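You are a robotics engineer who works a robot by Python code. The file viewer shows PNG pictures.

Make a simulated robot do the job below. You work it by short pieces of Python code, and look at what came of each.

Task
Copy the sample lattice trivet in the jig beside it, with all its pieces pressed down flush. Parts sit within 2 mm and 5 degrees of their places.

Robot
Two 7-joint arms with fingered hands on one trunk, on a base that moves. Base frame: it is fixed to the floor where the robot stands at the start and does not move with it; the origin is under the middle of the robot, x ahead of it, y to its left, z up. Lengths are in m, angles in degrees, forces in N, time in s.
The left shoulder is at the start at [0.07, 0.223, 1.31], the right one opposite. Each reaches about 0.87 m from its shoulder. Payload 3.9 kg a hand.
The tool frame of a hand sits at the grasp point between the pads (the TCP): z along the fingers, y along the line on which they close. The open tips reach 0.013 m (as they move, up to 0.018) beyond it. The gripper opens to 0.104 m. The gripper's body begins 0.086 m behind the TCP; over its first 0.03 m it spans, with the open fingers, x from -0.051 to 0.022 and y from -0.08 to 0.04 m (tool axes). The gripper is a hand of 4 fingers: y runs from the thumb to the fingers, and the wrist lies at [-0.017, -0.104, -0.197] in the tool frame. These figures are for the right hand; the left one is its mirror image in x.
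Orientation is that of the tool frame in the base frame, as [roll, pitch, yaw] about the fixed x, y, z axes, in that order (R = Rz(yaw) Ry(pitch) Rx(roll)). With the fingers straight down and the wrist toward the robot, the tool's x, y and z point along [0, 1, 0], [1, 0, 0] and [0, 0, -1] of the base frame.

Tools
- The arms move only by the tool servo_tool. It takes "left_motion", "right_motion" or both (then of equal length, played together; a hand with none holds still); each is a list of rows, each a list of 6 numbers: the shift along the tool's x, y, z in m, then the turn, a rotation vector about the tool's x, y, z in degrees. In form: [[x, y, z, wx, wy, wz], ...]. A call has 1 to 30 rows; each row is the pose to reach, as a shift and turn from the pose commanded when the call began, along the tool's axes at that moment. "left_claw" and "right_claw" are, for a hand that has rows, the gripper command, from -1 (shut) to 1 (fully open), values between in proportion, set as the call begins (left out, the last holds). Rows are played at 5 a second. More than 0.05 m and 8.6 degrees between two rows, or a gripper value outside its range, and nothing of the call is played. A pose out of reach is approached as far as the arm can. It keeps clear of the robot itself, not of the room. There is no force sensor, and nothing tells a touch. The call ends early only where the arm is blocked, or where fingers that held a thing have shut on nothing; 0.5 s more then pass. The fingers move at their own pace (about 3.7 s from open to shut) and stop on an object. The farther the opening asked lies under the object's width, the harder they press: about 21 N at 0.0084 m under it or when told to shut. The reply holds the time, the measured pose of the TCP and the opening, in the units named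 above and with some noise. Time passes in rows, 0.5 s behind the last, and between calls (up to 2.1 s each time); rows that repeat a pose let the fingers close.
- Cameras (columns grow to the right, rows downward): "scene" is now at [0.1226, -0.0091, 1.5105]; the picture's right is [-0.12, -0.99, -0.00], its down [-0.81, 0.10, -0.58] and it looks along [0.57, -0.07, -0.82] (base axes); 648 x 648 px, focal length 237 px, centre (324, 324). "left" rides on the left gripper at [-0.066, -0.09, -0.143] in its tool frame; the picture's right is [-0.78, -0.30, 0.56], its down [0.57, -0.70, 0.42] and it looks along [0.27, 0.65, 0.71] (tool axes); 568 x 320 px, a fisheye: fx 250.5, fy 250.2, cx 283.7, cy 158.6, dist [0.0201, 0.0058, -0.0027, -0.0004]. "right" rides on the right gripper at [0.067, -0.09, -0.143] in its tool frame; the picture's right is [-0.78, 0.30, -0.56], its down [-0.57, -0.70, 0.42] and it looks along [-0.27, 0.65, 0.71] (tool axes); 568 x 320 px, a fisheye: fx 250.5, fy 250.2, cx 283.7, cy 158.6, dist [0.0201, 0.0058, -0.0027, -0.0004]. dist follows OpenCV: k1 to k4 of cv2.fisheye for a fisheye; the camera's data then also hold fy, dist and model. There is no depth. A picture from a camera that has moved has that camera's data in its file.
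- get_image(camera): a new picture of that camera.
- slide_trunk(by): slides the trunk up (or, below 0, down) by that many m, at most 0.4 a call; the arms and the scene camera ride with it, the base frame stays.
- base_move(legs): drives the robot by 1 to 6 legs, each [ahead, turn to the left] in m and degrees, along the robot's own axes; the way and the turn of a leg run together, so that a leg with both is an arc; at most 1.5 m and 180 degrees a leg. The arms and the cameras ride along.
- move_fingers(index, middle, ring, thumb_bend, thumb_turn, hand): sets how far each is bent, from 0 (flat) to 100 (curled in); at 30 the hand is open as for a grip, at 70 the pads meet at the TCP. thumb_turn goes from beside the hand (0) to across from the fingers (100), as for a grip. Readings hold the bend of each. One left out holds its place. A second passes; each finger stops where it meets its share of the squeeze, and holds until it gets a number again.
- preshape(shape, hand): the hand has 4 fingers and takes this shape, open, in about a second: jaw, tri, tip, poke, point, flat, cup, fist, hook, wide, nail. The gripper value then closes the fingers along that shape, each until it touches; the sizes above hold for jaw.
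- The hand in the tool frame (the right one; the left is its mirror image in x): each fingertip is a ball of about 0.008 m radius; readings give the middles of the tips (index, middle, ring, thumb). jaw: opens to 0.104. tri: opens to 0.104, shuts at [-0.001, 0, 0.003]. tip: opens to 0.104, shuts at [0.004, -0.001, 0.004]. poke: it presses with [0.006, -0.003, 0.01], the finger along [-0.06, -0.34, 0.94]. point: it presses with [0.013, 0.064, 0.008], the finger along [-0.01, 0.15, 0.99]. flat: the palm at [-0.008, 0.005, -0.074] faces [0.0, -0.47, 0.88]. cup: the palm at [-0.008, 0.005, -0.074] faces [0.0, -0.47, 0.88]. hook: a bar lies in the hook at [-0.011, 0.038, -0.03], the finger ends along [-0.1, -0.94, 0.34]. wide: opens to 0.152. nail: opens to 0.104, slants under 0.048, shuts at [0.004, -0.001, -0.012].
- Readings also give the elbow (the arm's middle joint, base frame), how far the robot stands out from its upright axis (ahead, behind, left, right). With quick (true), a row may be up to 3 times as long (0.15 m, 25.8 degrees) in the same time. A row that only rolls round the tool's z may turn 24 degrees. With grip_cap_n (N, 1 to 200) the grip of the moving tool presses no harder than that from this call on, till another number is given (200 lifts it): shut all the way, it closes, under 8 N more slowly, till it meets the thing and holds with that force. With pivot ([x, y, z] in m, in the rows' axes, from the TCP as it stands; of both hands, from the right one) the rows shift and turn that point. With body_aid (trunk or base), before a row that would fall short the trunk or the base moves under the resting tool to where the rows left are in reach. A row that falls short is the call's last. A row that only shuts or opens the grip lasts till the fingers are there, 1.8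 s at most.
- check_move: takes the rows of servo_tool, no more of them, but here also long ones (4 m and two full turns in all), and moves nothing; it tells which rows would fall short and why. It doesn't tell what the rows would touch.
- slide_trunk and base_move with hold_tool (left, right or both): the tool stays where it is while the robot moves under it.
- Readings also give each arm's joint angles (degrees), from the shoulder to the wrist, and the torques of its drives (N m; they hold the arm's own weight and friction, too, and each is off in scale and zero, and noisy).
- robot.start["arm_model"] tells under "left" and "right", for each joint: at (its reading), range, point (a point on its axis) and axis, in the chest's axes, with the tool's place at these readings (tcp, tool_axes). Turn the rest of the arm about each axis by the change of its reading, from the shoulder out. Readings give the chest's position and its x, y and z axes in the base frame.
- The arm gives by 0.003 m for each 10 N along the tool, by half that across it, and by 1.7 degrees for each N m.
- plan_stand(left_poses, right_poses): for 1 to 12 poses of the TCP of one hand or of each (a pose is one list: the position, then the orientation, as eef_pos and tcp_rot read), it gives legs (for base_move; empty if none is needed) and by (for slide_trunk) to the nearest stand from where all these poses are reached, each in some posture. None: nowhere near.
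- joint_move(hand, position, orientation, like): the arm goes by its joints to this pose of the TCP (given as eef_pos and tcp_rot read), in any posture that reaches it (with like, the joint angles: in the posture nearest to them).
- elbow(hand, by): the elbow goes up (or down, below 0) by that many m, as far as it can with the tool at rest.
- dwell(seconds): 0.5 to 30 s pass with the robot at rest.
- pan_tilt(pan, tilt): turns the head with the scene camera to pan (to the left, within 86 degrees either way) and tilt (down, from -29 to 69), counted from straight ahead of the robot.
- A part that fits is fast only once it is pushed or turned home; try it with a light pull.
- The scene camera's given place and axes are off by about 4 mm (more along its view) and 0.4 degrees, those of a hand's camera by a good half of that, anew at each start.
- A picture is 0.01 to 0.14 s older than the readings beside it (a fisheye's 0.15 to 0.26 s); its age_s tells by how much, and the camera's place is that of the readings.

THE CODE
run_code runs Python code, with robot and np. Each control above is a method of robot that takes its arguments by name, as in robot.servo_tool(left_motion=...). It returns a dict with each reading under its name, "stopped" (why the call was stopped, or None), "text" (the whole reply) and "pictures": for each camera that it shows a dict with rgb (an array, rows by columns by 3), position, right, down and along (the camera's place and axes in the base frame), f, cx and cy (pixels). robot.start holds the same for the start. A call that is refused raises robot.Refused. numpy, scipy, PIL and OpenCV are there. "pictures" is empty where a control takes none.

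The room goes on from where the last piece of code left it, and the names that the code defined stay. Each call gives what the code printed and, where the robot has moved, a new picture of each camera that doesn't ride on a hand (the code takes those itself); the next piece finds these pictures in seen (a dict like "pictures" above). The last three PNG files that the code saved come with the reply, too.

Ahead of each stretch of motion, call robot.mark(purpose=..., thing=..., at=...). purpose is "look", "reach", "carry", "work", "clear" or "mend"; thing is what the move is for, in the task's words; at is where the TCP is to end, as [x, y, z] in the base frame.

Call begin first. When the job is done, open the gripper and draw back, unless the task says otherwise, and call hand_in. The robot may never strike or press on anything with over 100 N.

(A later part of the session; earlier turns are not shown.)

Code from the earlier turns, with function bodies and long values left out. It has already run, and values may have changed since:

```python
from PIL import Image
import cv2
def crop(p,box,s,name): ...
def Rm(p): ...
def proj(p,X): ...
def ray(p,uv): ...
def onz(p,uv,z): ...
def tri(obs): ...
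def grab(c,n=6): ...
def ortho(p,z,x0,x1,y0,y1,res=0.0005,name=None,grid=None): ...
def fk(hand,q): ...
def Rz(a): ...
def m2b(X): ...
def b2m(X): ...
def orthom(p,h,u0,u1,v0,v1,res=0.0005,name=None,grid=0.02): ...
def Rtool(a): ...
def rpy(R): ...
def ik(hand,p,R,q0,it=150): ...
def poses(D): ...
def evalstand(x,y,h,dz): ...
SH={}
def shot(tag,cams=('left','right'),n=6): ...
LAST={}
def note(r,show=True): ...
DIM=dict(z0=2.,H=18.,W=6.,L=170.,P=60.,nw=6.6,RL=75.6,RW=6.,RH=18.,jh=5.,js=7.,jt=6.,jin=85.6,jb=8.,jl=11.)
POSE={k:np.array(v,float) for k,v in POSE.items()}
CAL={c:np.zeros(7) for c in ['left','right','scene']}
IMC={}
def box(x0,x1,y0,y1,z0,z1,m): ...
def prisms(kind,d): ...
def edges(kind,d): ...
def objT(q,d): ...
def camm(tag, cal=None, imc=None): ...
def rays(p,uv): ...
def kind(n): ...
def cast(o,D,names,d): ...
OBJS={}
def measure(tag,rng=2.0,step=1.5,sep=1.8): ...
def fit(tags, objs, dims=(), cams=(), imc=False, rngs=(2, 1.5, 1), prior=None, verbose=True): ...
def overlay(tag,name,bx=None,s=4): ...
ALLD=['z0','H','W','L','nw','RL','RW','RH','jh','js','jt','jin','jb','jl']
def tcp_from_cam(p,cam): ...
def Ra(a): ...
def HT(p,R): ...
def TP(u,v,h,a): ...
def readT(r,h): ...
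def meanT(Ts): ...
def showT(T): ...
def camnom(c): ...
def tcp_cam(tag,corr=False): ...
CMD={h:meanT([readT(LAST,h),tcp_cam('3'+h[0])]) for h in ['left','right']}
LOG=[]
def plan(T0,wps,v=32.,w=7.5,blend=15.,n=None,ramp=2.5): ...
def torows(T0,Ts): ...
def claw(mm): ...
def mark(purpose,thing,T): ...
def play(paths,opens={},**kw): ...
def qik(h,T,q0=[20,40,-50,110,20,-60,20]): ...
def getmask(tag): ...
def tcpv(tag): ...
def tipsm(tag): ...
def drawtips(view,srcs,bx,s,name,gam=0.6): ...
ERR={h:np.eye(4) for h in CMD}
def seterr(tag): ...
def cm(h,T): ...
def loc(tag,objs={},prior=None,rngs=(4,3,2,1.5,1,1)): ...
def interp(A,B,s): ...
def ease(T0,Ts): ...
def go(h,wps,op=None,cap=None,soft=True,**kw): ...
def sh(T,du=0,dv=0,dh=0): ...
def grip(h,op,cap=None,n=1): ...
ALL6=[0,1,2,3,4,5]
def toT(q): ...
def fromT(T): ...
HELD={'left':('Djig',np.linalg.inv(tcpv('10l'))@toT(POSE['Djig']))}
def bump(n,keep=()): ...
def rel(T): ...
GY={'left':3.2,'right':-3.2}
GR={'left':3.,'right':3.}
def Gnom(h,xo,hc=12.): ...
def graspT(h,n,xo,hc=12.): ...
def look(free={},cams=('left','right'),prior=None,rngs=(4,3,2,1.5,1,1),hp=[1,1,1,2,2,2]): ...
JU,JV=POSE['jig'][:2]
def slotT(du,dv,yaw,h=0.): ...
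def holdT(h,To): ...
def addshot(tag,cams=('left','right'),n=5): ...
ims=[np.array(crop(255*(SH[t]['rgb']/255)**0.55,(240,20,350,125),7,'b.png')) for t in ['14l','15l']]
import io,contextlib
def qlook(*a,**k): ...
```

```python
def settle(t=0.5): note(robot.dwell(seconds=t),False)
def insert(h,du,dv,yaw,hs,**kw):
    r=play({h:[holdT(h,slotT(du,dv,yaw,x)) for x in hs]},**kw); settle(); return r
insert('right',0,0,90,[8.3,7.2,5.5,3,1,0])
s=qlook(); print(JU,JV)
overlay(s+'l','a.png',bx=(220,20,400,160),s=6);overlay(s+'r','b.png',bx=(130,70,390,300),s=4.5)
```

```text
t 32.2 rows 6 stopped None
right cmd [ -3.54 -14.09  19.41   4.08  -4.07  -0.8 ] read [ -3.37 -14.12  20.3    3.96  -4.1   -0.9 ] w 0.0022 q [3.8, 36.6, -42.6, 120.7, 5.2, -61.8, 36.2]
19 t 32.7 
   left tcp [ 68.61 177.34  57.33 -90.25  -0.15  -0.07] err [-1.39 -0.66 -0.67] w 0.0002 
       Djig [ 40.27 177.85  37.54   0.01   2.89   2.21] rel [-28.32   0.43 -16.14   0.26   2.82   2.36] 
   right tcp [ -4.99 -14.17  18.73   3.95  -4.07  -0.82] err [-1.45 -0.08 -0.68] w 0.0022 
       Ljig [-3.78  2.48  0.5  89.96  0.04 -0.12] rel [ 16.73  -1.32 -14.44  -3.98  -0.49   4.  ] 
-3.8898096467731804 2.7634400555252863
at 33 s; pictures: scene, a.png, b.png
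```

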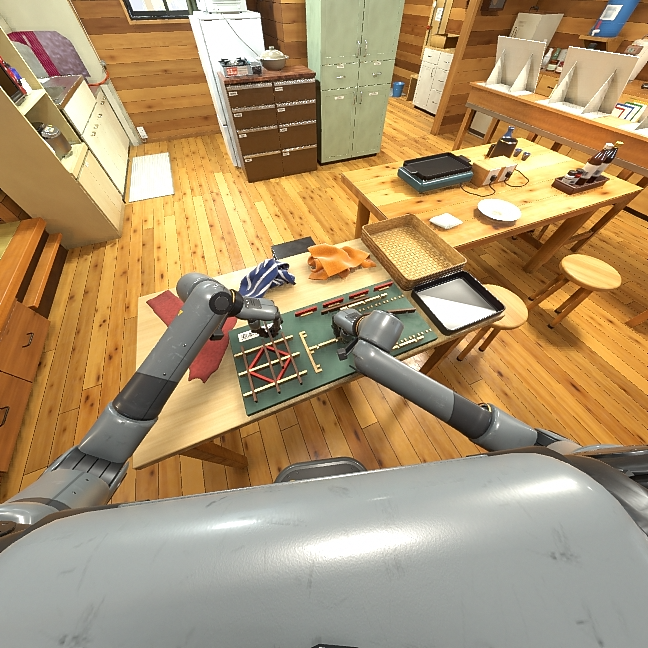

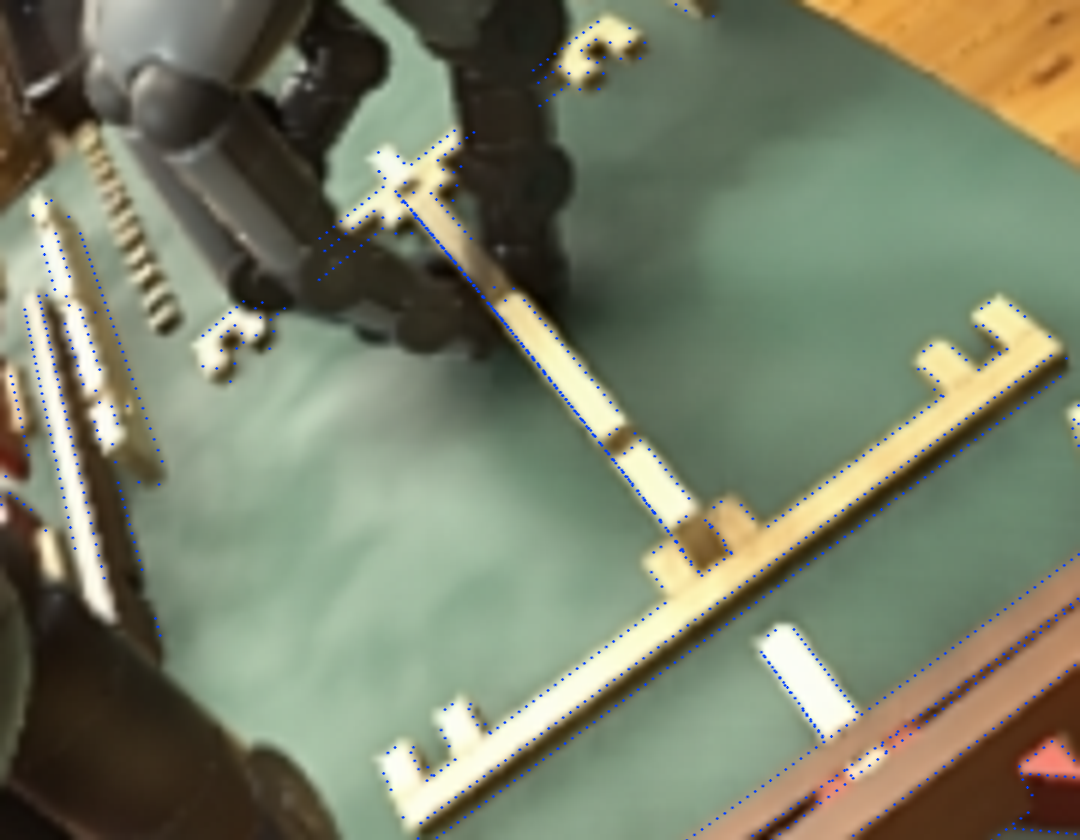

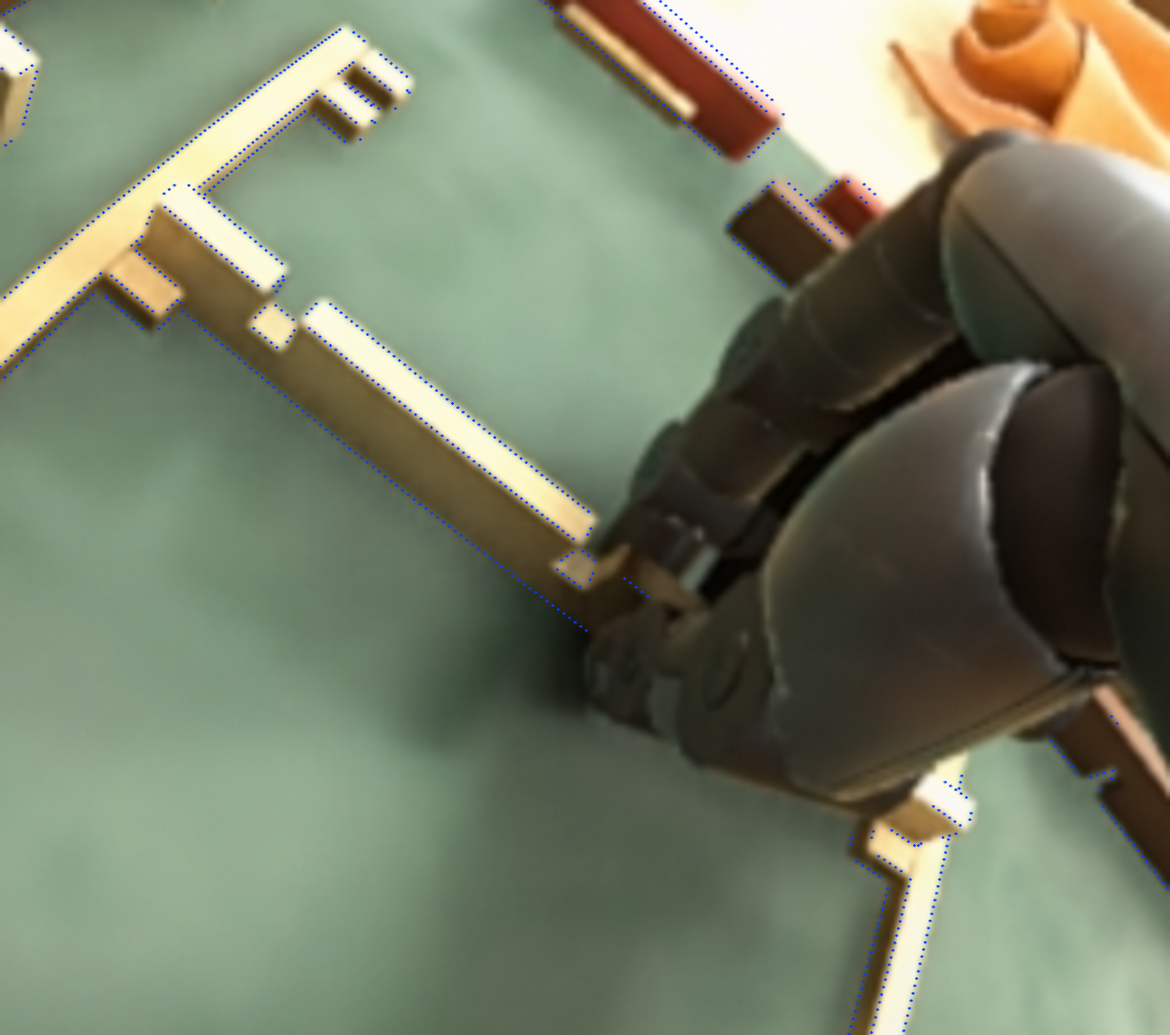

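```python
def plane(tag,T,ax,r0,r1,res=0.1,gam=0.55,grid=10):
    # ax: (fixed axis, value, col axis, row axis)
    f,val,ca,ra=ax; cs=np.arange(r0[0],r0[1],res*np.sign(r0[1]-r0[0])); rs=np.arange(r1[0],r1[1],res*np.sign(r1[1]-r1[0]))
    X=np.zeros((len(rs),len(cs),3)); X[...,f]=val; X[...,ca]=cs[None]; X[...,ra]=rs[:,None]
    uv=proj(camm(tag),X@T[:3,:3].T+T[:3,3]).astype(np.float32)
    o=cv2.remap((255*(SH[tag]['rgb']/255.)**gam).astype(np.float32),uv[...,0],uv[...,1],cv2.INTER_CUBIC); o=np.clip(o,0,255).astype(np.uint8).copy()
    for c in np.arange(np.ceil(min(r0)/grid)*grid,max(r0),grid):
        i=int(abs(c-r0[0])/res); cv2.putText(o,'%d'%c,(i-10,12),0,0.4,(0,0,255),1)
        for r in np.arange(np.ceil(min(r1)/grid)*grid,max(r1),grid):
            j=int(abs(r-r1[0])/res); cv2.drawMarker(o,(i,j),(0,0,255),cv2.MARKER_CROSS,6,1); cv2.putText(o,'%d'%r,(0,j+4),0,0.4,(0,0,255),1)
    return o
a=plane('14l',tcpv('14r'),(0,7,1,2),(70,-60),(-60,25),res=0.1)
Image.fromarray(a).save('a.png')
I4=np.eye(4)
Image.fromarray(np.vstack([plane(t,I4,(2,DIM['z0']+5.6,1,0),(-90,-250),(-65,-110),res=0.125,gam=1) for t in ['5r','3r','5l']])).save('b.png')
```

```text
at 33 s; pictures: a.png, b.png
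```

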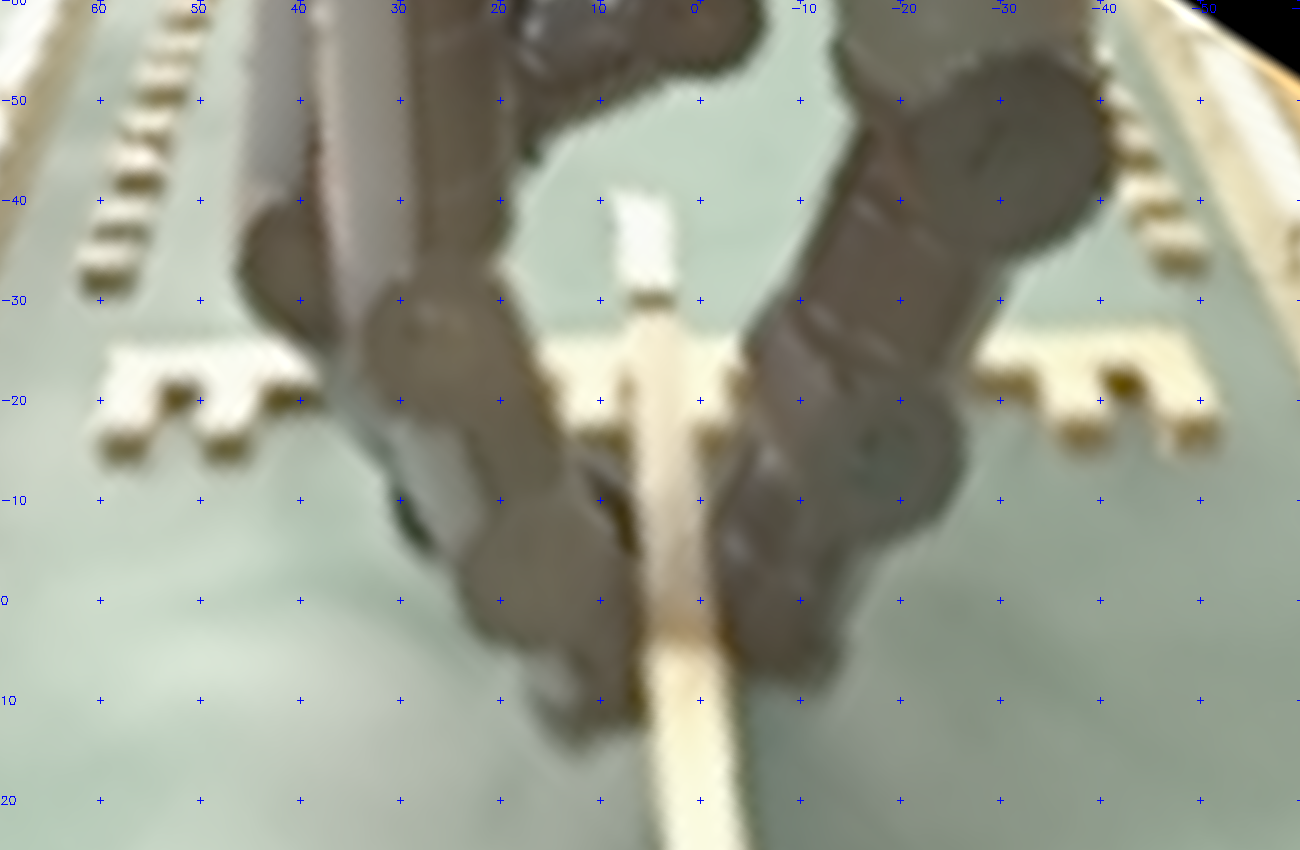

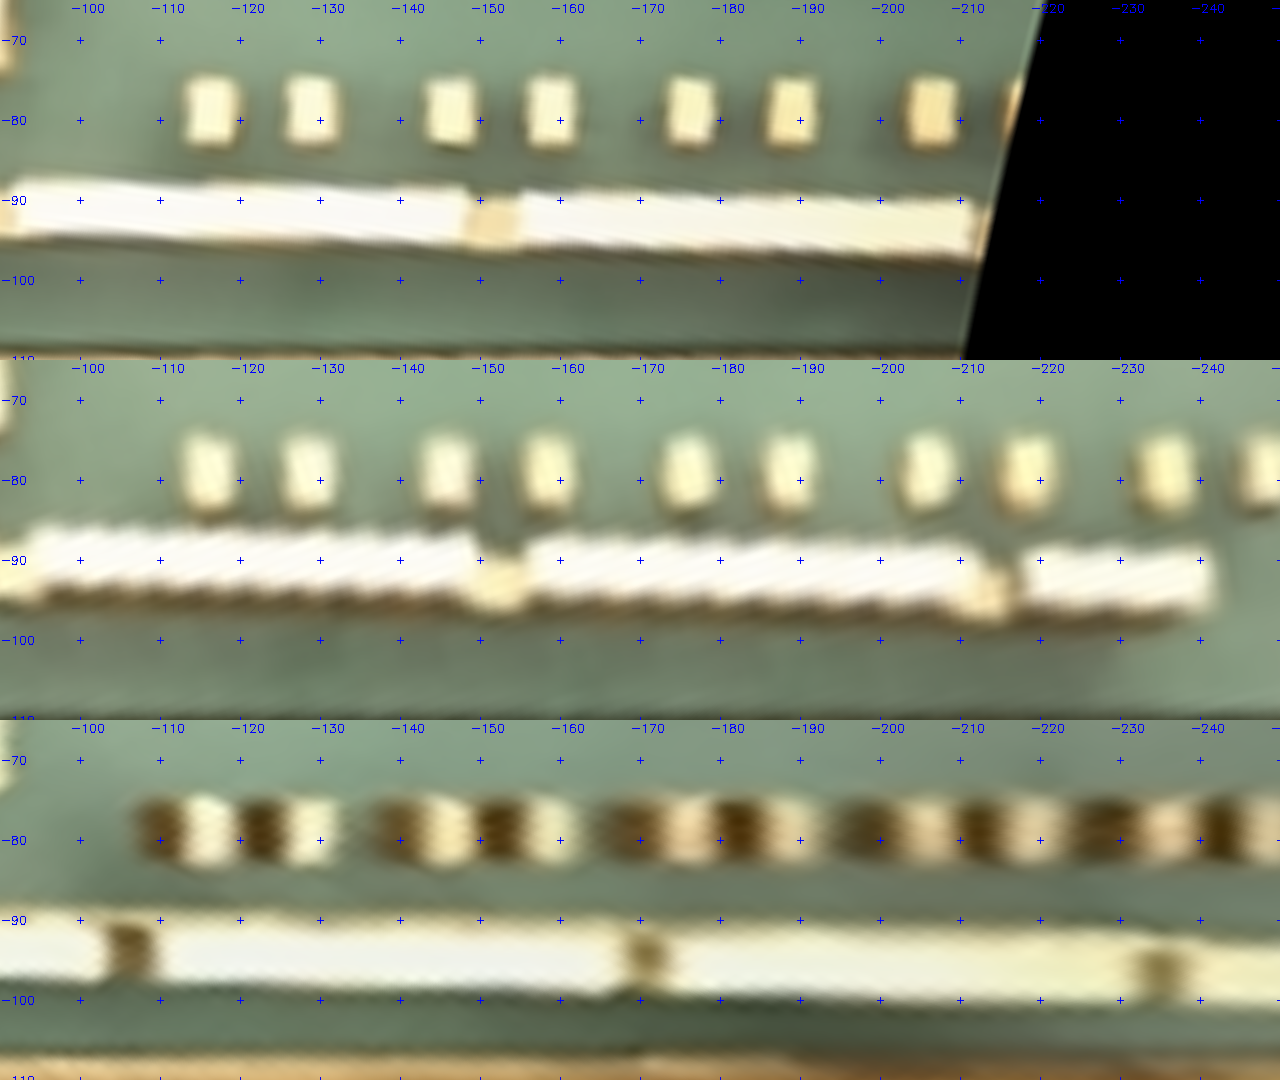

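```python
go('right',[sh(CMD['right'],-0.1,0.25,-0.8)],n=1,soft=False)
mark('clear','pale strip in the middle slots',sh(CMD['right'],0,0,25))
grip('right',14)
HELD.pop('right'); POSE['Ljig@h']=POSE['Ljig'].copy()
GY['right']=-4.; GR['right']=4.
TG=graspT('right','Lfront',20,14.5); print(showT(TG))
mark('reach','front pale strip',TG)
r=go('right',[sh(CMD['right'],0,0,32),cm('right',sh(TG,0,0,30)),cm('right',sh(TG,0,0,14))],v=[14,30,12],blend=10); settle()
bump('Ljig'); POSE['Ljig'][[2,4,5]]=0
s=qlook({'Ljig':[0,1,3,5],'Lfront':[0,1,3]})
overlay(s+'r','b.png',s=3.6)
```

```text
t 33.0 rows 1 stopped None
right cmd [ -3.64 -13.84  18.61   4.08  -4.07  -0.8 ] read [ -3.35 -14.02  20.3    3.96  -4.1   -0.9 ] w 0.0022 q [3.8, 36.6, -42.6, 120.7, 5.2, -61.8, 36.3]
t 34.4 rows 1 stopped None
right cmd [ -3.64 -13.84  18.61   4.08  -4.07  -0.8 ] read [ -2.91 -13.94  20.1    3.96  -4.1   -0.9 ] w 0.0154 q [3.9, 36.5, -42.6, 120.6, 5.1, -61.8, 36.3]
[66.0, 66.0, 100.0, 63.0, 100.0] [  8.3  14.2   3.7 -10.7  13.    4.    0.5 -15.4   2.7]
[ -93.73 -171.82   21.69    2.74   -3.99   -0.28]
t 37.2 rows 13 stopped None
right cmd [ -92.27 -171.74   36.37    2.87   -3.98   -0.26] read [ -91.09 -173.37   37.2     3.11   -4.     -0.2 ] w 0.014 q [-19.7, 59.7, -16.1, 130.3, 29.3, -44.9, 24.0]
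20 t 37.7 
   left tcp [ 68.94 177.15  57.11 -90.24  -0.15  -0.09] err [-1.06 -0.85 -0.89] w 0.0003 
       Djig [ 40.29 177.14  36.89   0.81   1.27   2.43] rel [-28.62  -0.09 -16.58   1.05   1.18   2.58] 
   right tcp [ -93.05 -173.11   36.32    2.96   -4.03   -0.06] err [-0.77 -1.37 -0.05] w 0.014 
   Ljig [-3.98  2.48  0.   90.02  0.   -0.11] 
   Lfront [ -93.35 -151.98    0.     88.73    0.      0.  ]
at 38 s; pictures: scene, b.png
```

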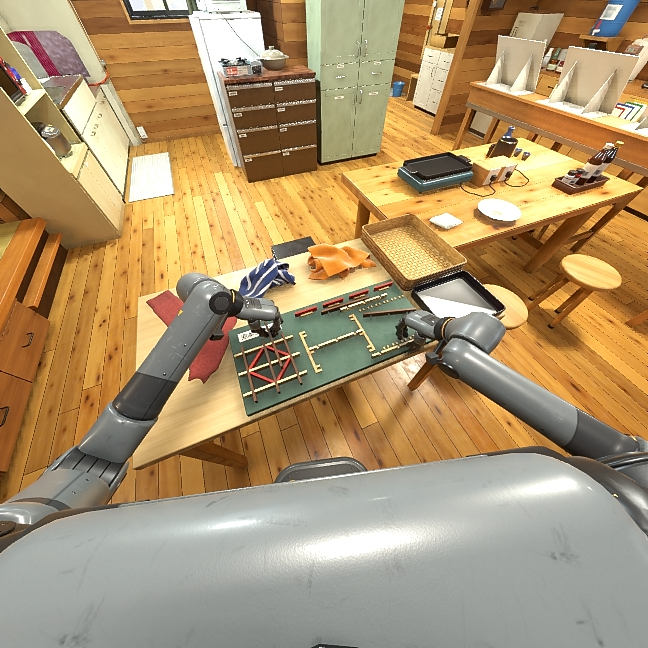

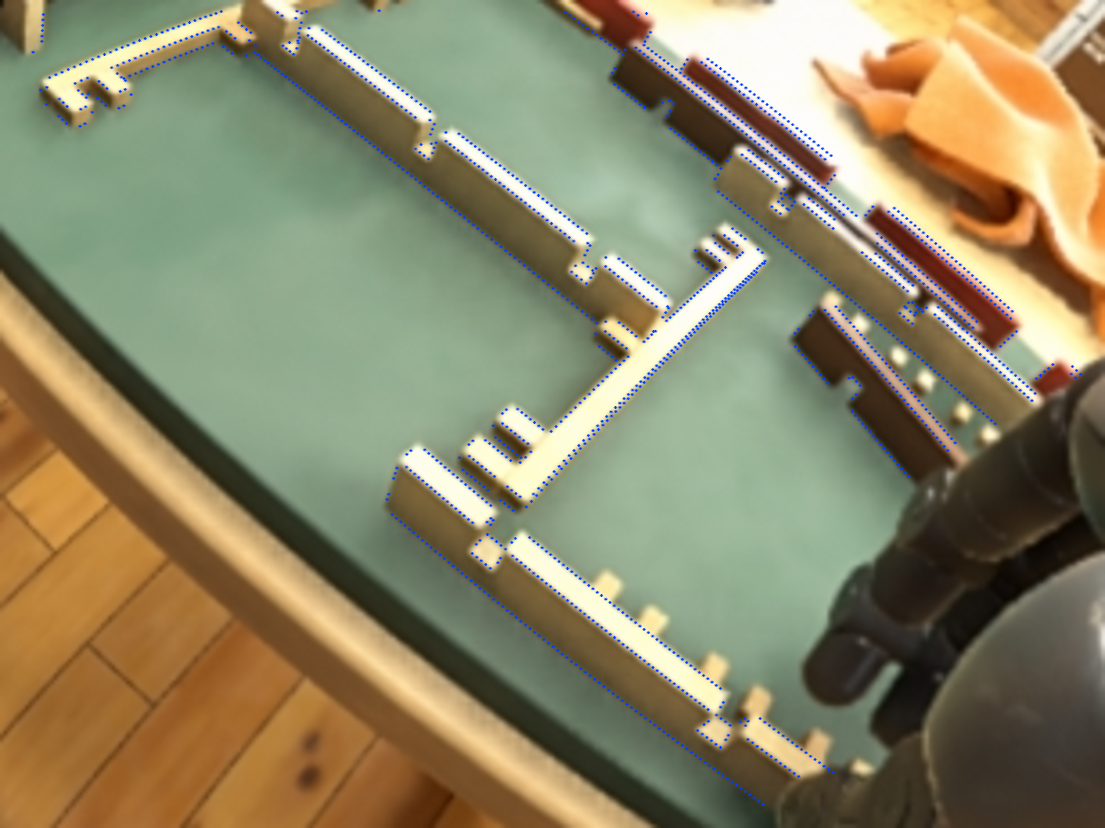

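```python
TG=graspT('right','Lfront',20,14.3)
go('right',[cm('right',TG)],v=9)
s=qlook({'Lfront':[0,1,3]})
grip('right',0,cap=5)
s=qlook({'Lfront':ALL6})
def take(h,n,s): HELD[h]=(n,np.linalg.inv(tcpv(s+h[0]))@toT(POSE[n])); print('held',rel(HELD[h][1]))
take('right','Lfront',s)
overlay(s+'r','b.png',s=3.6)
```

```text
t 38.8 rows 5 stopped None
right cmd [ -92.97 -170.58   21.54    2.65   -3.94   -0.48] read [ -92.52 -170.77   23.      2.64   -4.1    -0.6 ] w 0.0143 q [-19.5, 57.6, -18.0, 128.7, 26.2, -44.5, 24.2]
21 t 38.8 
   left tcp [ 68.98 177.15  57.14 -90.24  -0.15  -0.09] err [-1.02 -0.85 -0.86] w 0.0003 
       Djig [ 39.97 176.79  36.77   1.95   0.55   2.31] rel [-28.98  -0.44 -16.74   2.19   0.46   2.45] 
   right tcp [ -93.04 -171.34   22.73    2.52   -3.88   -0.53] err [-0.08 -0.76  1.18] w 0.0143 
   Lfront [ -93.34 -152.03    0.     88.71    0.      0.  ] 
t 40.3 rows 1 stopped None
right cmd [ -92.97 -170.58   21.54    2.65   -3.94   -0.48] read [ -90.68 -170.89   24.3     2.64   -4.3    -0.5 ] w 0.0 q [-19.5, 57.5, -17.9, 128.8, 26.2, -44.4, 24.3]
[67.0, 69.0, 99.0, 70.0, 100.0] [  8.3  10.5   4.2 -10.8   7.6   5.8   0.2  -9.3   2.8]
22 t 40.3 
   left tcp [ 68.65 177.42  57.36 -90.24  -0.16  -0.07] err [-1.35 -0.58 -0.64] w 0.0003 
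       Djig [ 39.78 177.23  37.3    1.9    0.61   2.2 ] rel [-28.85  -0.27 -16.43   2.14   0.53   2.36] 
   right tcp [ -92.94 -170.43   23.84    2.53   -4.2    -0.46] err [0.02 0.16 2.3 ] w 0.0 
   Lfront [ -89.99 -151.57    0.23   87.2     0.04    0.34] 
held [ 18.86  -2.31 -20.01  -5.31  -0.02   4.57]
at 40 s; pictures: scene, b.png
```

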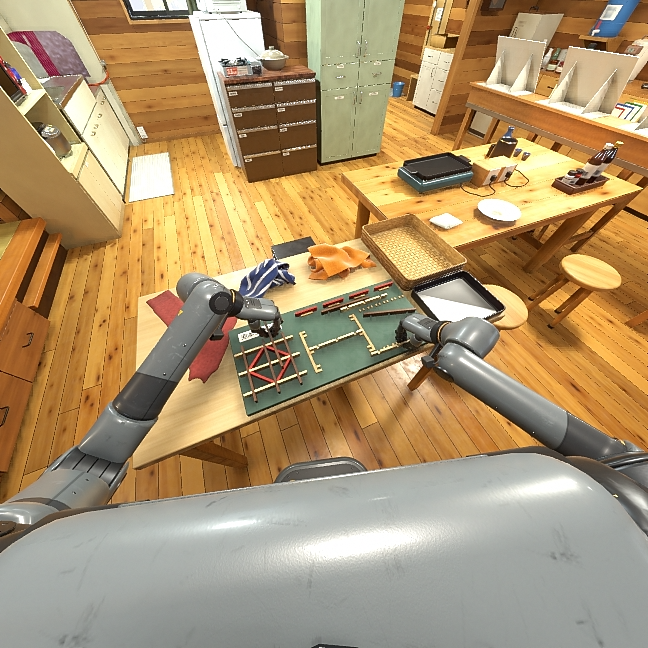

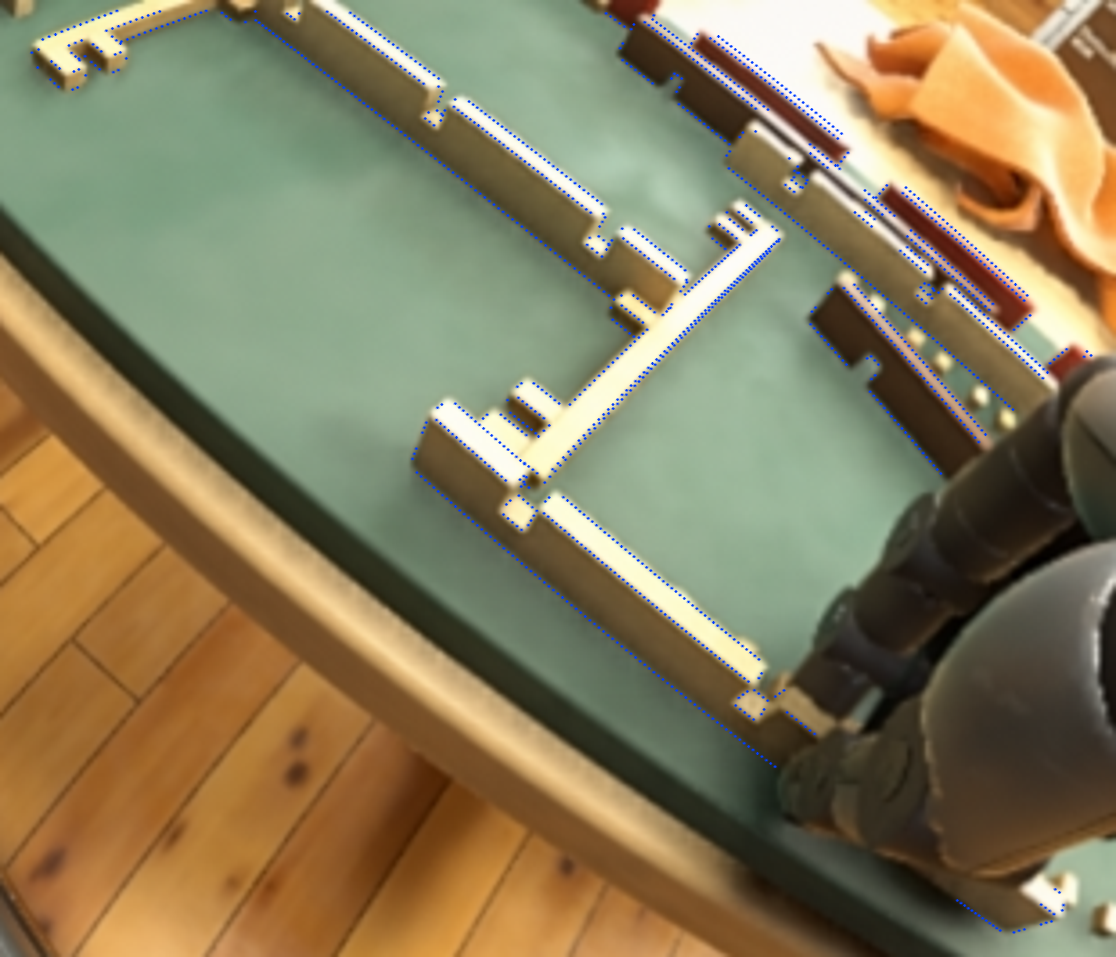

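```python
Tt=holdT('right',slotT(-60,0,90))
mark('carry','front pale strip into the near slots of the jig',Tt)
go('right',[sh(CMD['right'],-1.5,0,3.2)],n=3,soft=False); settle()
s=qlook(); print(LAST['right_bend'],LAST['right_fingertips'])
overlay(s+'r','b.png',s=3.6)
```

```text
t 41.2 rows 3 stopped None
right cmd [ -94.47 -170.58   24.74    2.65   -3.94   -0.48] read [ -93.2  -170.26   24.9     2.53   -3.9    -0.5 ] w 0.0 q [-20.0, 57.8, -17.7, 129.3, 26.3, -44.7, 24.4]
23 t 41.7 
   left tcp [ 68.88 177.18  57.25 -90.24  -0.16  -0.07] err [-1.12 -0.82 -0.75] w 0.0003 
       Djig [ 40.05 177.02  37.23   1.86   0.68   2.18] rel [-28.81  -0.24 -16.38   2.1    0.61   2.33] 
   right tcp [ -95.71 -170.63   24.08    2.51   -3.81   -0.5 ] err [-1.24 -0.05 -0.66] w 0.0 
       Lfront [ -92.74 -151.65    0.91   86.08   -0.25    1.56] rel [ 19.    -2.49 -19.54  -6.44  -0.32   5.41] 
[67.0, 69.0, 100.0, 70.0, 100.0] [[0.0083, 0.0105, 0.0042], [-0.0108, 0.0076, 0.0058], [-0.0297, -0.006, -0.0619], [0.0002, -0.0093, 0.0028]]
at 42 s; pictures: scene, b.png
```

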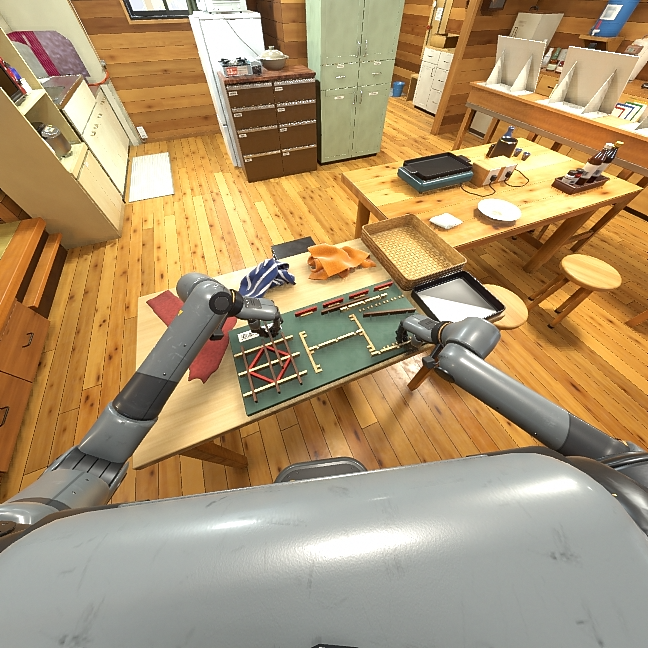

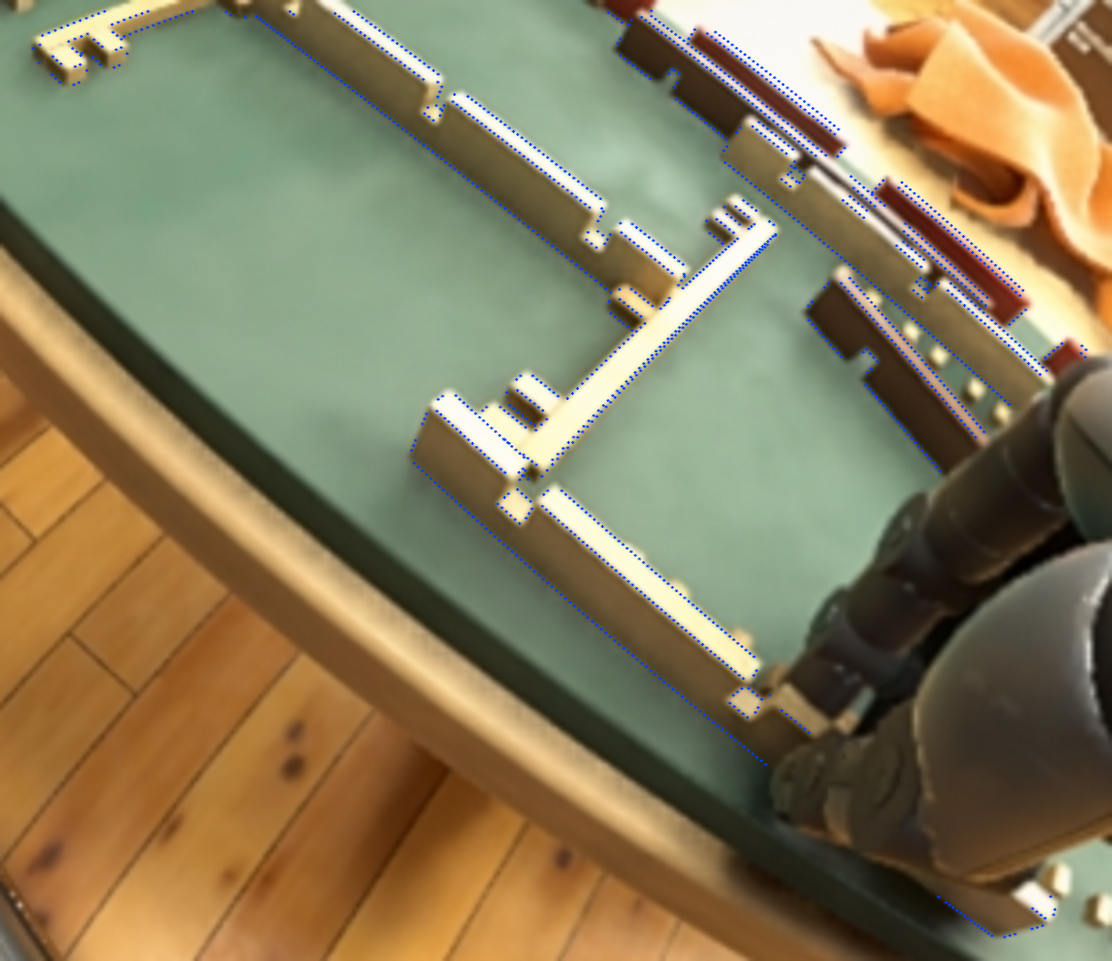

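```python
go('right',[sh(CMD['right'],-1,3,3),holdT('right',slotT(-88,-25,89,4)),holdT('right',slotT(-80,0,90,5))],v=[5,28,20]); settle()
s=qlook(); print(LAST['right_bend'],LAST['right_fingertips'])
```

```text
t 43.9 rows 10 stopped None
right cmd [-84.84 -16.24  28.86   6.61  -5.47  -0.91] read [-83.55 -16.24  30.3    6.44  -5.4   -0.4 ] w 0.0 q [-13.6, 41.1, -38.6, 134.1, 0.4, -57.9, 31.2]
24 t 44.4 
   left tcp [ 68.89 177.2   57.09 -90.24  -0.16  -0.08] err [-1.11 -0.8  -0.91] w 0.0 
       Djig [ 40.52 177.99  37.92   0.77   1.12   1.86] rel [-28.36   0.72 -15.53   1.02   1.04   2.02] 
   right tcp [-86.23 -16.09  28.89   6.42  -5.42  -0.53] err [-1.39  0.15  0.03] w 0.0 
       Lfront [-84.03   2.87   5.77  89.78  -0.14  -0.14] rel [ 18.78  -2.45 -19.59  -6.62  -0.04   5.3 ] 
[67.0, 70.0, 100.0, 70.0, 100.0] [[0.0083, 0.0105, 0.0042], [-0.0103, 0.0082, 0.0042], [-0.0299, -0.005, -0.0629], [-0.0007, -0.01, 0.0026]]
at 44 s; pictures: scene
```

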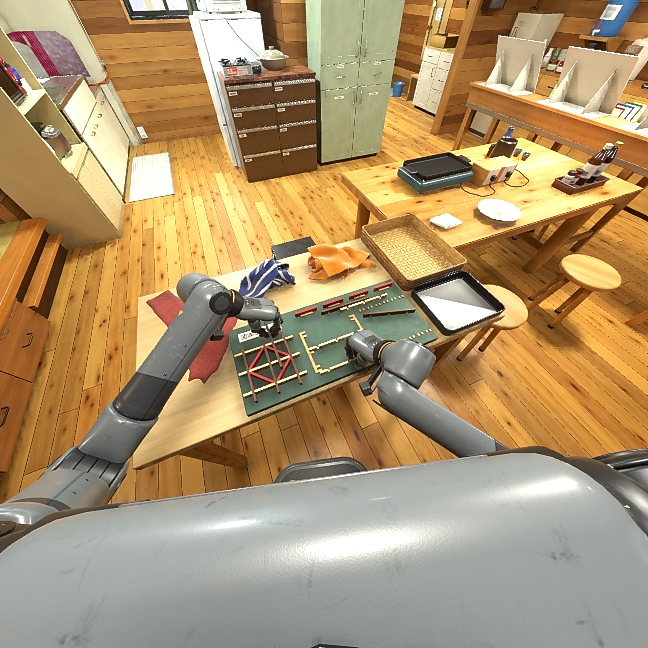

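```python
go('right',[holdT('right',slotT(-77,0,90,11)),holdT('right',slotT(-62,0,90,11)),holdT('right',slotT(-60,0,90,8))],v=8,blend=3); settle()
s=qlook(); print('target',JU-60,JV)
```

```text
t 46.0 rows 7 stopped None
right cmd [-64.58 -16.31  31.15   6.83  -5.31  -1.04] read [-64.65 -16.42  31.8    6.57  -5.    -0.8 ] w 0.0 q [-9.4, 39.5, -38.9, 131.6, 2.2, -59.8, 30.8]
25 t 46.5 
   left tcp [ 68.92 177.19  57.11 -90.24  -0.15  -0.08] err [-1.08 -0.81 -0.89] w 0.0 
       Djig [ 40.43 177.55  38.03   1.87   0.58   1.46] rel [-28.46   0.28 -15.45   2.11   0.49   1.61] 
   right tcp [-66.28 -16.4   30.3    6.52  -5.14  -0.92] err [-1.7  -0.09 -0.85] w 0.0 
       Lfront [-64.38   2.4    7.26  89.71   0.43   0.07] rel [ 18.78  -2.27 -19.34  -6.74   0.12   5.28] 
target -63.88980964677318 2.7634400555252863
at 46 s; pictures: scene
```

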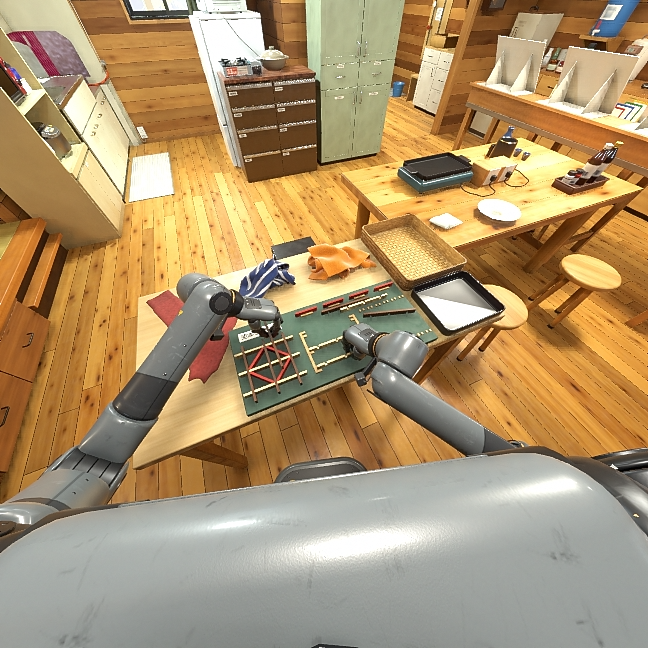

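```python
insert('right',-60,0,90,[7,6.3,4.8,2.5,0.5,-0.7])
s=qlook(); print(JU-60,JV)
overlay(s+'r','b.png',bx=(130,70,390,300),s=4.5)
```

```text
t 47.9 rows 6 stopped None
right cmd [-64.01 -16.1   23.04   7.09  -5.43  -0.62] read [-63.87 -16.96  26.2    7.05  -5.6   -0.5 ] w 0.0 q [-9.7, 39.5, -38.9, 130.7, 2.4, -57.9, 30.5]
26 t 48.4 
   left tcp [ 68.56 177.25  57.55 -90.24  -0.12  -0.09] err [-1.44 -0.75 -0.45] w 0.0 
       Djig [ 40.04 177.55  38.39   1.76   0.77   1.45] rel [-28.49   0.22 -15.53   2.     0.67   1.56] 
   right tcp [-65.63 -15.8   24.53   6.95  -5.57  -0.47] err [-1.61  0.3   1.49] w 0.0 
       Lfront [-64.22   2.55   5.93  90.54   0.01  -0.63] rel [ 18.17  -2.16 -15.05  -6.37   0.15   4.96] 
-63.88980964677318 2.7634400555252863
at 48 s; pictures: scene, b.png
```

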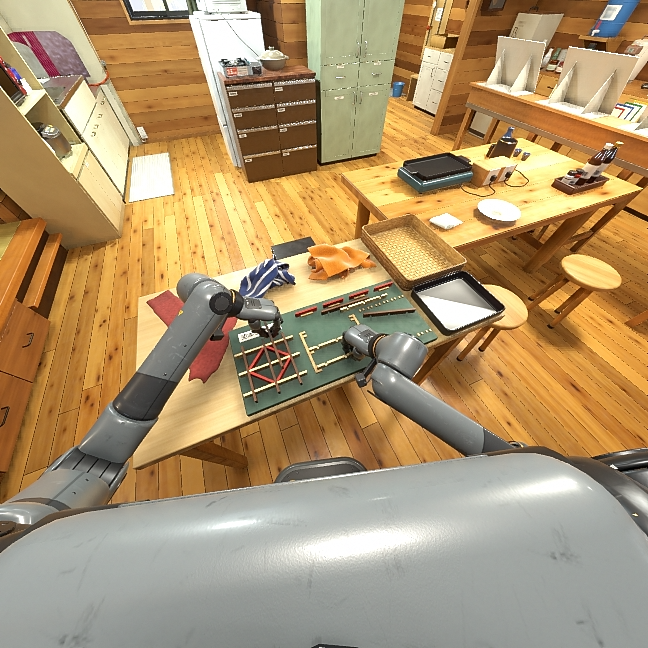

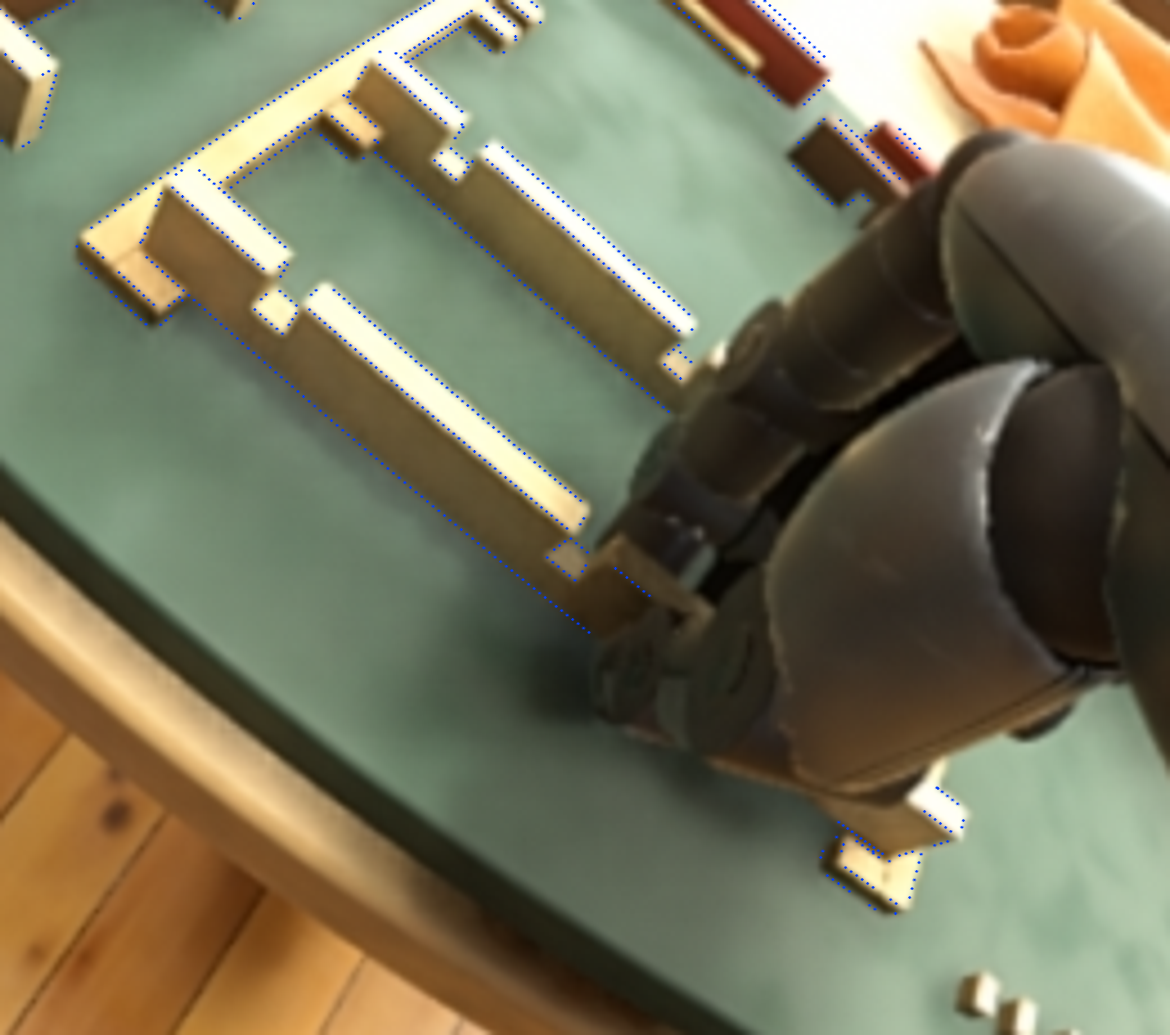

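```python
import copy
sv=(copy.deepcopy(POSE),dict(DIM),copy.deepcopy(CAL),copy.deepcopy(IMC))
TB=['3l','3r','5l','5r','8l','12l','12r','16r','16l','20r','20l','23r','24r','25r']
names=sorted({n for t in TB for n in OBJS[t]}-{'jig'})
held=[n for n in names if abs(POSE[n][2])>0.01]
Ms=fit(TB,{n:(ALL6 if n in held else [0,1,3]) for n in names},dims=ALLD[1:],cams=['left','right'],imc=1,rngs=(1.5,1,1),verbose=2)
z=DIM['z0']+DIM['jh']
rows=[]
for t in ['16r','24r']:
    rows.append(np.hstack([plane(t,toT(POSE['jig']),(2,DIM['jh'],1,0),(100,65),(-45,-75),res=0.06,gam=1,grid=5),plane('12r' if t=='16r' else '20r',toT(POSE['jig']),(2,DIM['jh'],1,0),(-65,-100),(-45,-75),res=0.06,gam=1,grid=5)]))
Image.fromarray(np.vstack(rows)).save('a.png')
```

```text
{'3l': (2378, 0.11), '3r': (1542, 0.1), '5l': (1100, 0.11), '5r': (1231, 0.11), '8l': (1389, 0.1), '12l': (2625, 0.12), '12r': (1288, 0.09), '16r': (1927, 0.1), '16l': (2774, 0.11), '20r': (1257, 0.09), '20l': (2986, 0.11), '23r': (1133, 0.09), '24r': (1471, 0.08), '25r': (1641, 0.09)}
{'H': (17.7, 0.06), 'W': (6.03, 0.02), 'L': (169.98, 0.09), 'nw': (6.49, 0.08), 'RL': (75.11, 0.17), 'RW': (6.09, 0.05), 'RH': (17.82, 0.07), 'jh': (5.54, 0.06), 'js': (6.91, 0.06), 'jt': (6.37, 0.05), 'jin': (85.63, 0.05), 'jb': (7.3, 0.04), 'jl': (11.42, 0.05)}
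Dback [105.27 -79.63   0.    88.77   0.     0.  ] sd [0.11 0.17 0.07]
Djig@0 [ 4.74 15.4   0.   -0.01  0.    0.  ] sd [0.15 0.06 0.06]
Djig@12 [ 40.57 178.91  38.27   0.11   1.25   3.21] sd [0.16 0.14 0.15 0.1  0.14 0.31]
Djig@23 [ 39.89 176.93  36.38   1.49   0.09   2.74] sd [0.48 0.86 1.46 1.09 1.81 0.51]
Djig@28 [ 40.05 177.02  37.23   1.86   0.68   2.18] sd [10. 10. 10. 10. 10. 10.]
Djig@30 [ 40.67 178.29  38.3    0.95   0.87   1.93] sd [8.05 4.41 3.81 3.22 2.71 9.96]
Djig@32 [ 40.58 177.64  38.28   1.92   0.42   1.11] sd [7.9  6.69 6.16 5.23 4.86 8.83]
Djig@5 [ 40.73 177.25  37.72   1.97  -0.43   2.5 ] sd [0.17 0.14 0.13 0.11 0.15 0.31]
Drack [  24.41 -195.86    0.     74.24    0.      0.  ] sd [0.13 0.2  0.08]
Lback [  91.41 -140.12    0.     90.04    0.      0.  ] sd [0.13 0.22 0.09]
Lfront@20 [ -93.35 -151.78    0.     88.72    0.      0.  ] sd [0.09 0.18 0.06]
Lfront@22 [ -93.34 -151.97    0.     88.75    0.      0.  ] sd [0.14 0.18 0.1 ]
Lfront@29 [ -92.85 -151.68    0.99   86.15   -0.32    1.67] sd [0.4  0.17 0.44 0.29 0.36 0.67]
Lfront@31 [-84.35   2.84   6.14  89.73  -0.08  -0.15] sd [0.4  0.17 0.45 0.31 0.38 0.66]
Lfront@33 [-64.52   2.45   7.35  89.71   0.4    0.12] sd [0.31 0.14 0.34 0.23 0.28 0.67]
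Ljig [-4.01  2.57  0.   90.02  0.   -0.11] sd [0.06 0.11 0.05]
Ljig@13 [-4.6   2.76  9.03 91.68 -1.5  -0.18] sd [0.21 0.11 0.16 0.11 0.14 0.65]
Ljig@2 [ 7.85 46.64  0.   -1.52  0.    0.  ] sd [0.08 0.05 0.03]
Ljig@4 [  7.89  46.7    0.   178.46   0.     0.  ] sd [0.14 0.1  0.09]
r1 [130.78  48.03   0.    89.98   0.     0.  ] sd [0.12 0.13 0.23]
r2 [130.96 -46.97   0.    90.01   0.     0.  ] sd [0.17 0.16 0.33]
r3 [ 131.04 -141.8     0.     90.31    0.      0.  ] sd [0.2  0.25 0.37]
r4 [ 131.09 -237.12    0.     89.9     0.      0.  ] sd [0.25 0.35 0.52]
sample [ -3.93 202.94   0.     0.     0.     0.  ] sd [0.06 0.07 0.02]
left [ 2.67 -1.68  3.2  -0.   -0.2  -0.09  0.11] sd [0.34 0.34 0.34 0.04 0.04 0.04 0.01]
right [ 1.4   0.34  1.6  -0.25 -0.05 -0.1   0.21] sd [0.31 0.3  0.31 0.04 0.04 0.04 0.01]
3l [ 1.06  0.1   0.25 -0.01  0.11  0.05]
3r [ 0.54 -0.86  1.15 -0.04 -0.05 -0.01]
5l [ 0.73 -1.5   0.76 -0.32 -0.22 -0.14]
5r [ 0.55 -0.06 -0.51  0.07 -0.01 -0.05]
8l [ 0.48 -1.38 -1.3   0.13  0.02  0.04]
12l [-0.65  0.86  0.17  0.06  0.02  0.02]
12r [0.59 0.17 0.19 0.12 0.04 0.05]
16r [-1.39 -0.43 -0.12 -0.02  0.02  0.04]
16l [-0.65  0.84  0.06  0.07  0.02  0.01]
20r [ 0.62  0.73 -0.52  0.02  0.01  0.05]
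20l [-0.7   0.91  0.22  0.07  0.03  0.02]
23r [-0.76  0.33 -0.67 -0.08 -0.07  0.01]
24r [-0.12 -0.35  0.51 -0.06  0.07 -0.02]
25r [ 0.13  0.5   0.05 -0.04 -0.01 -0.08]
at 48 s; pictures: a.png
```

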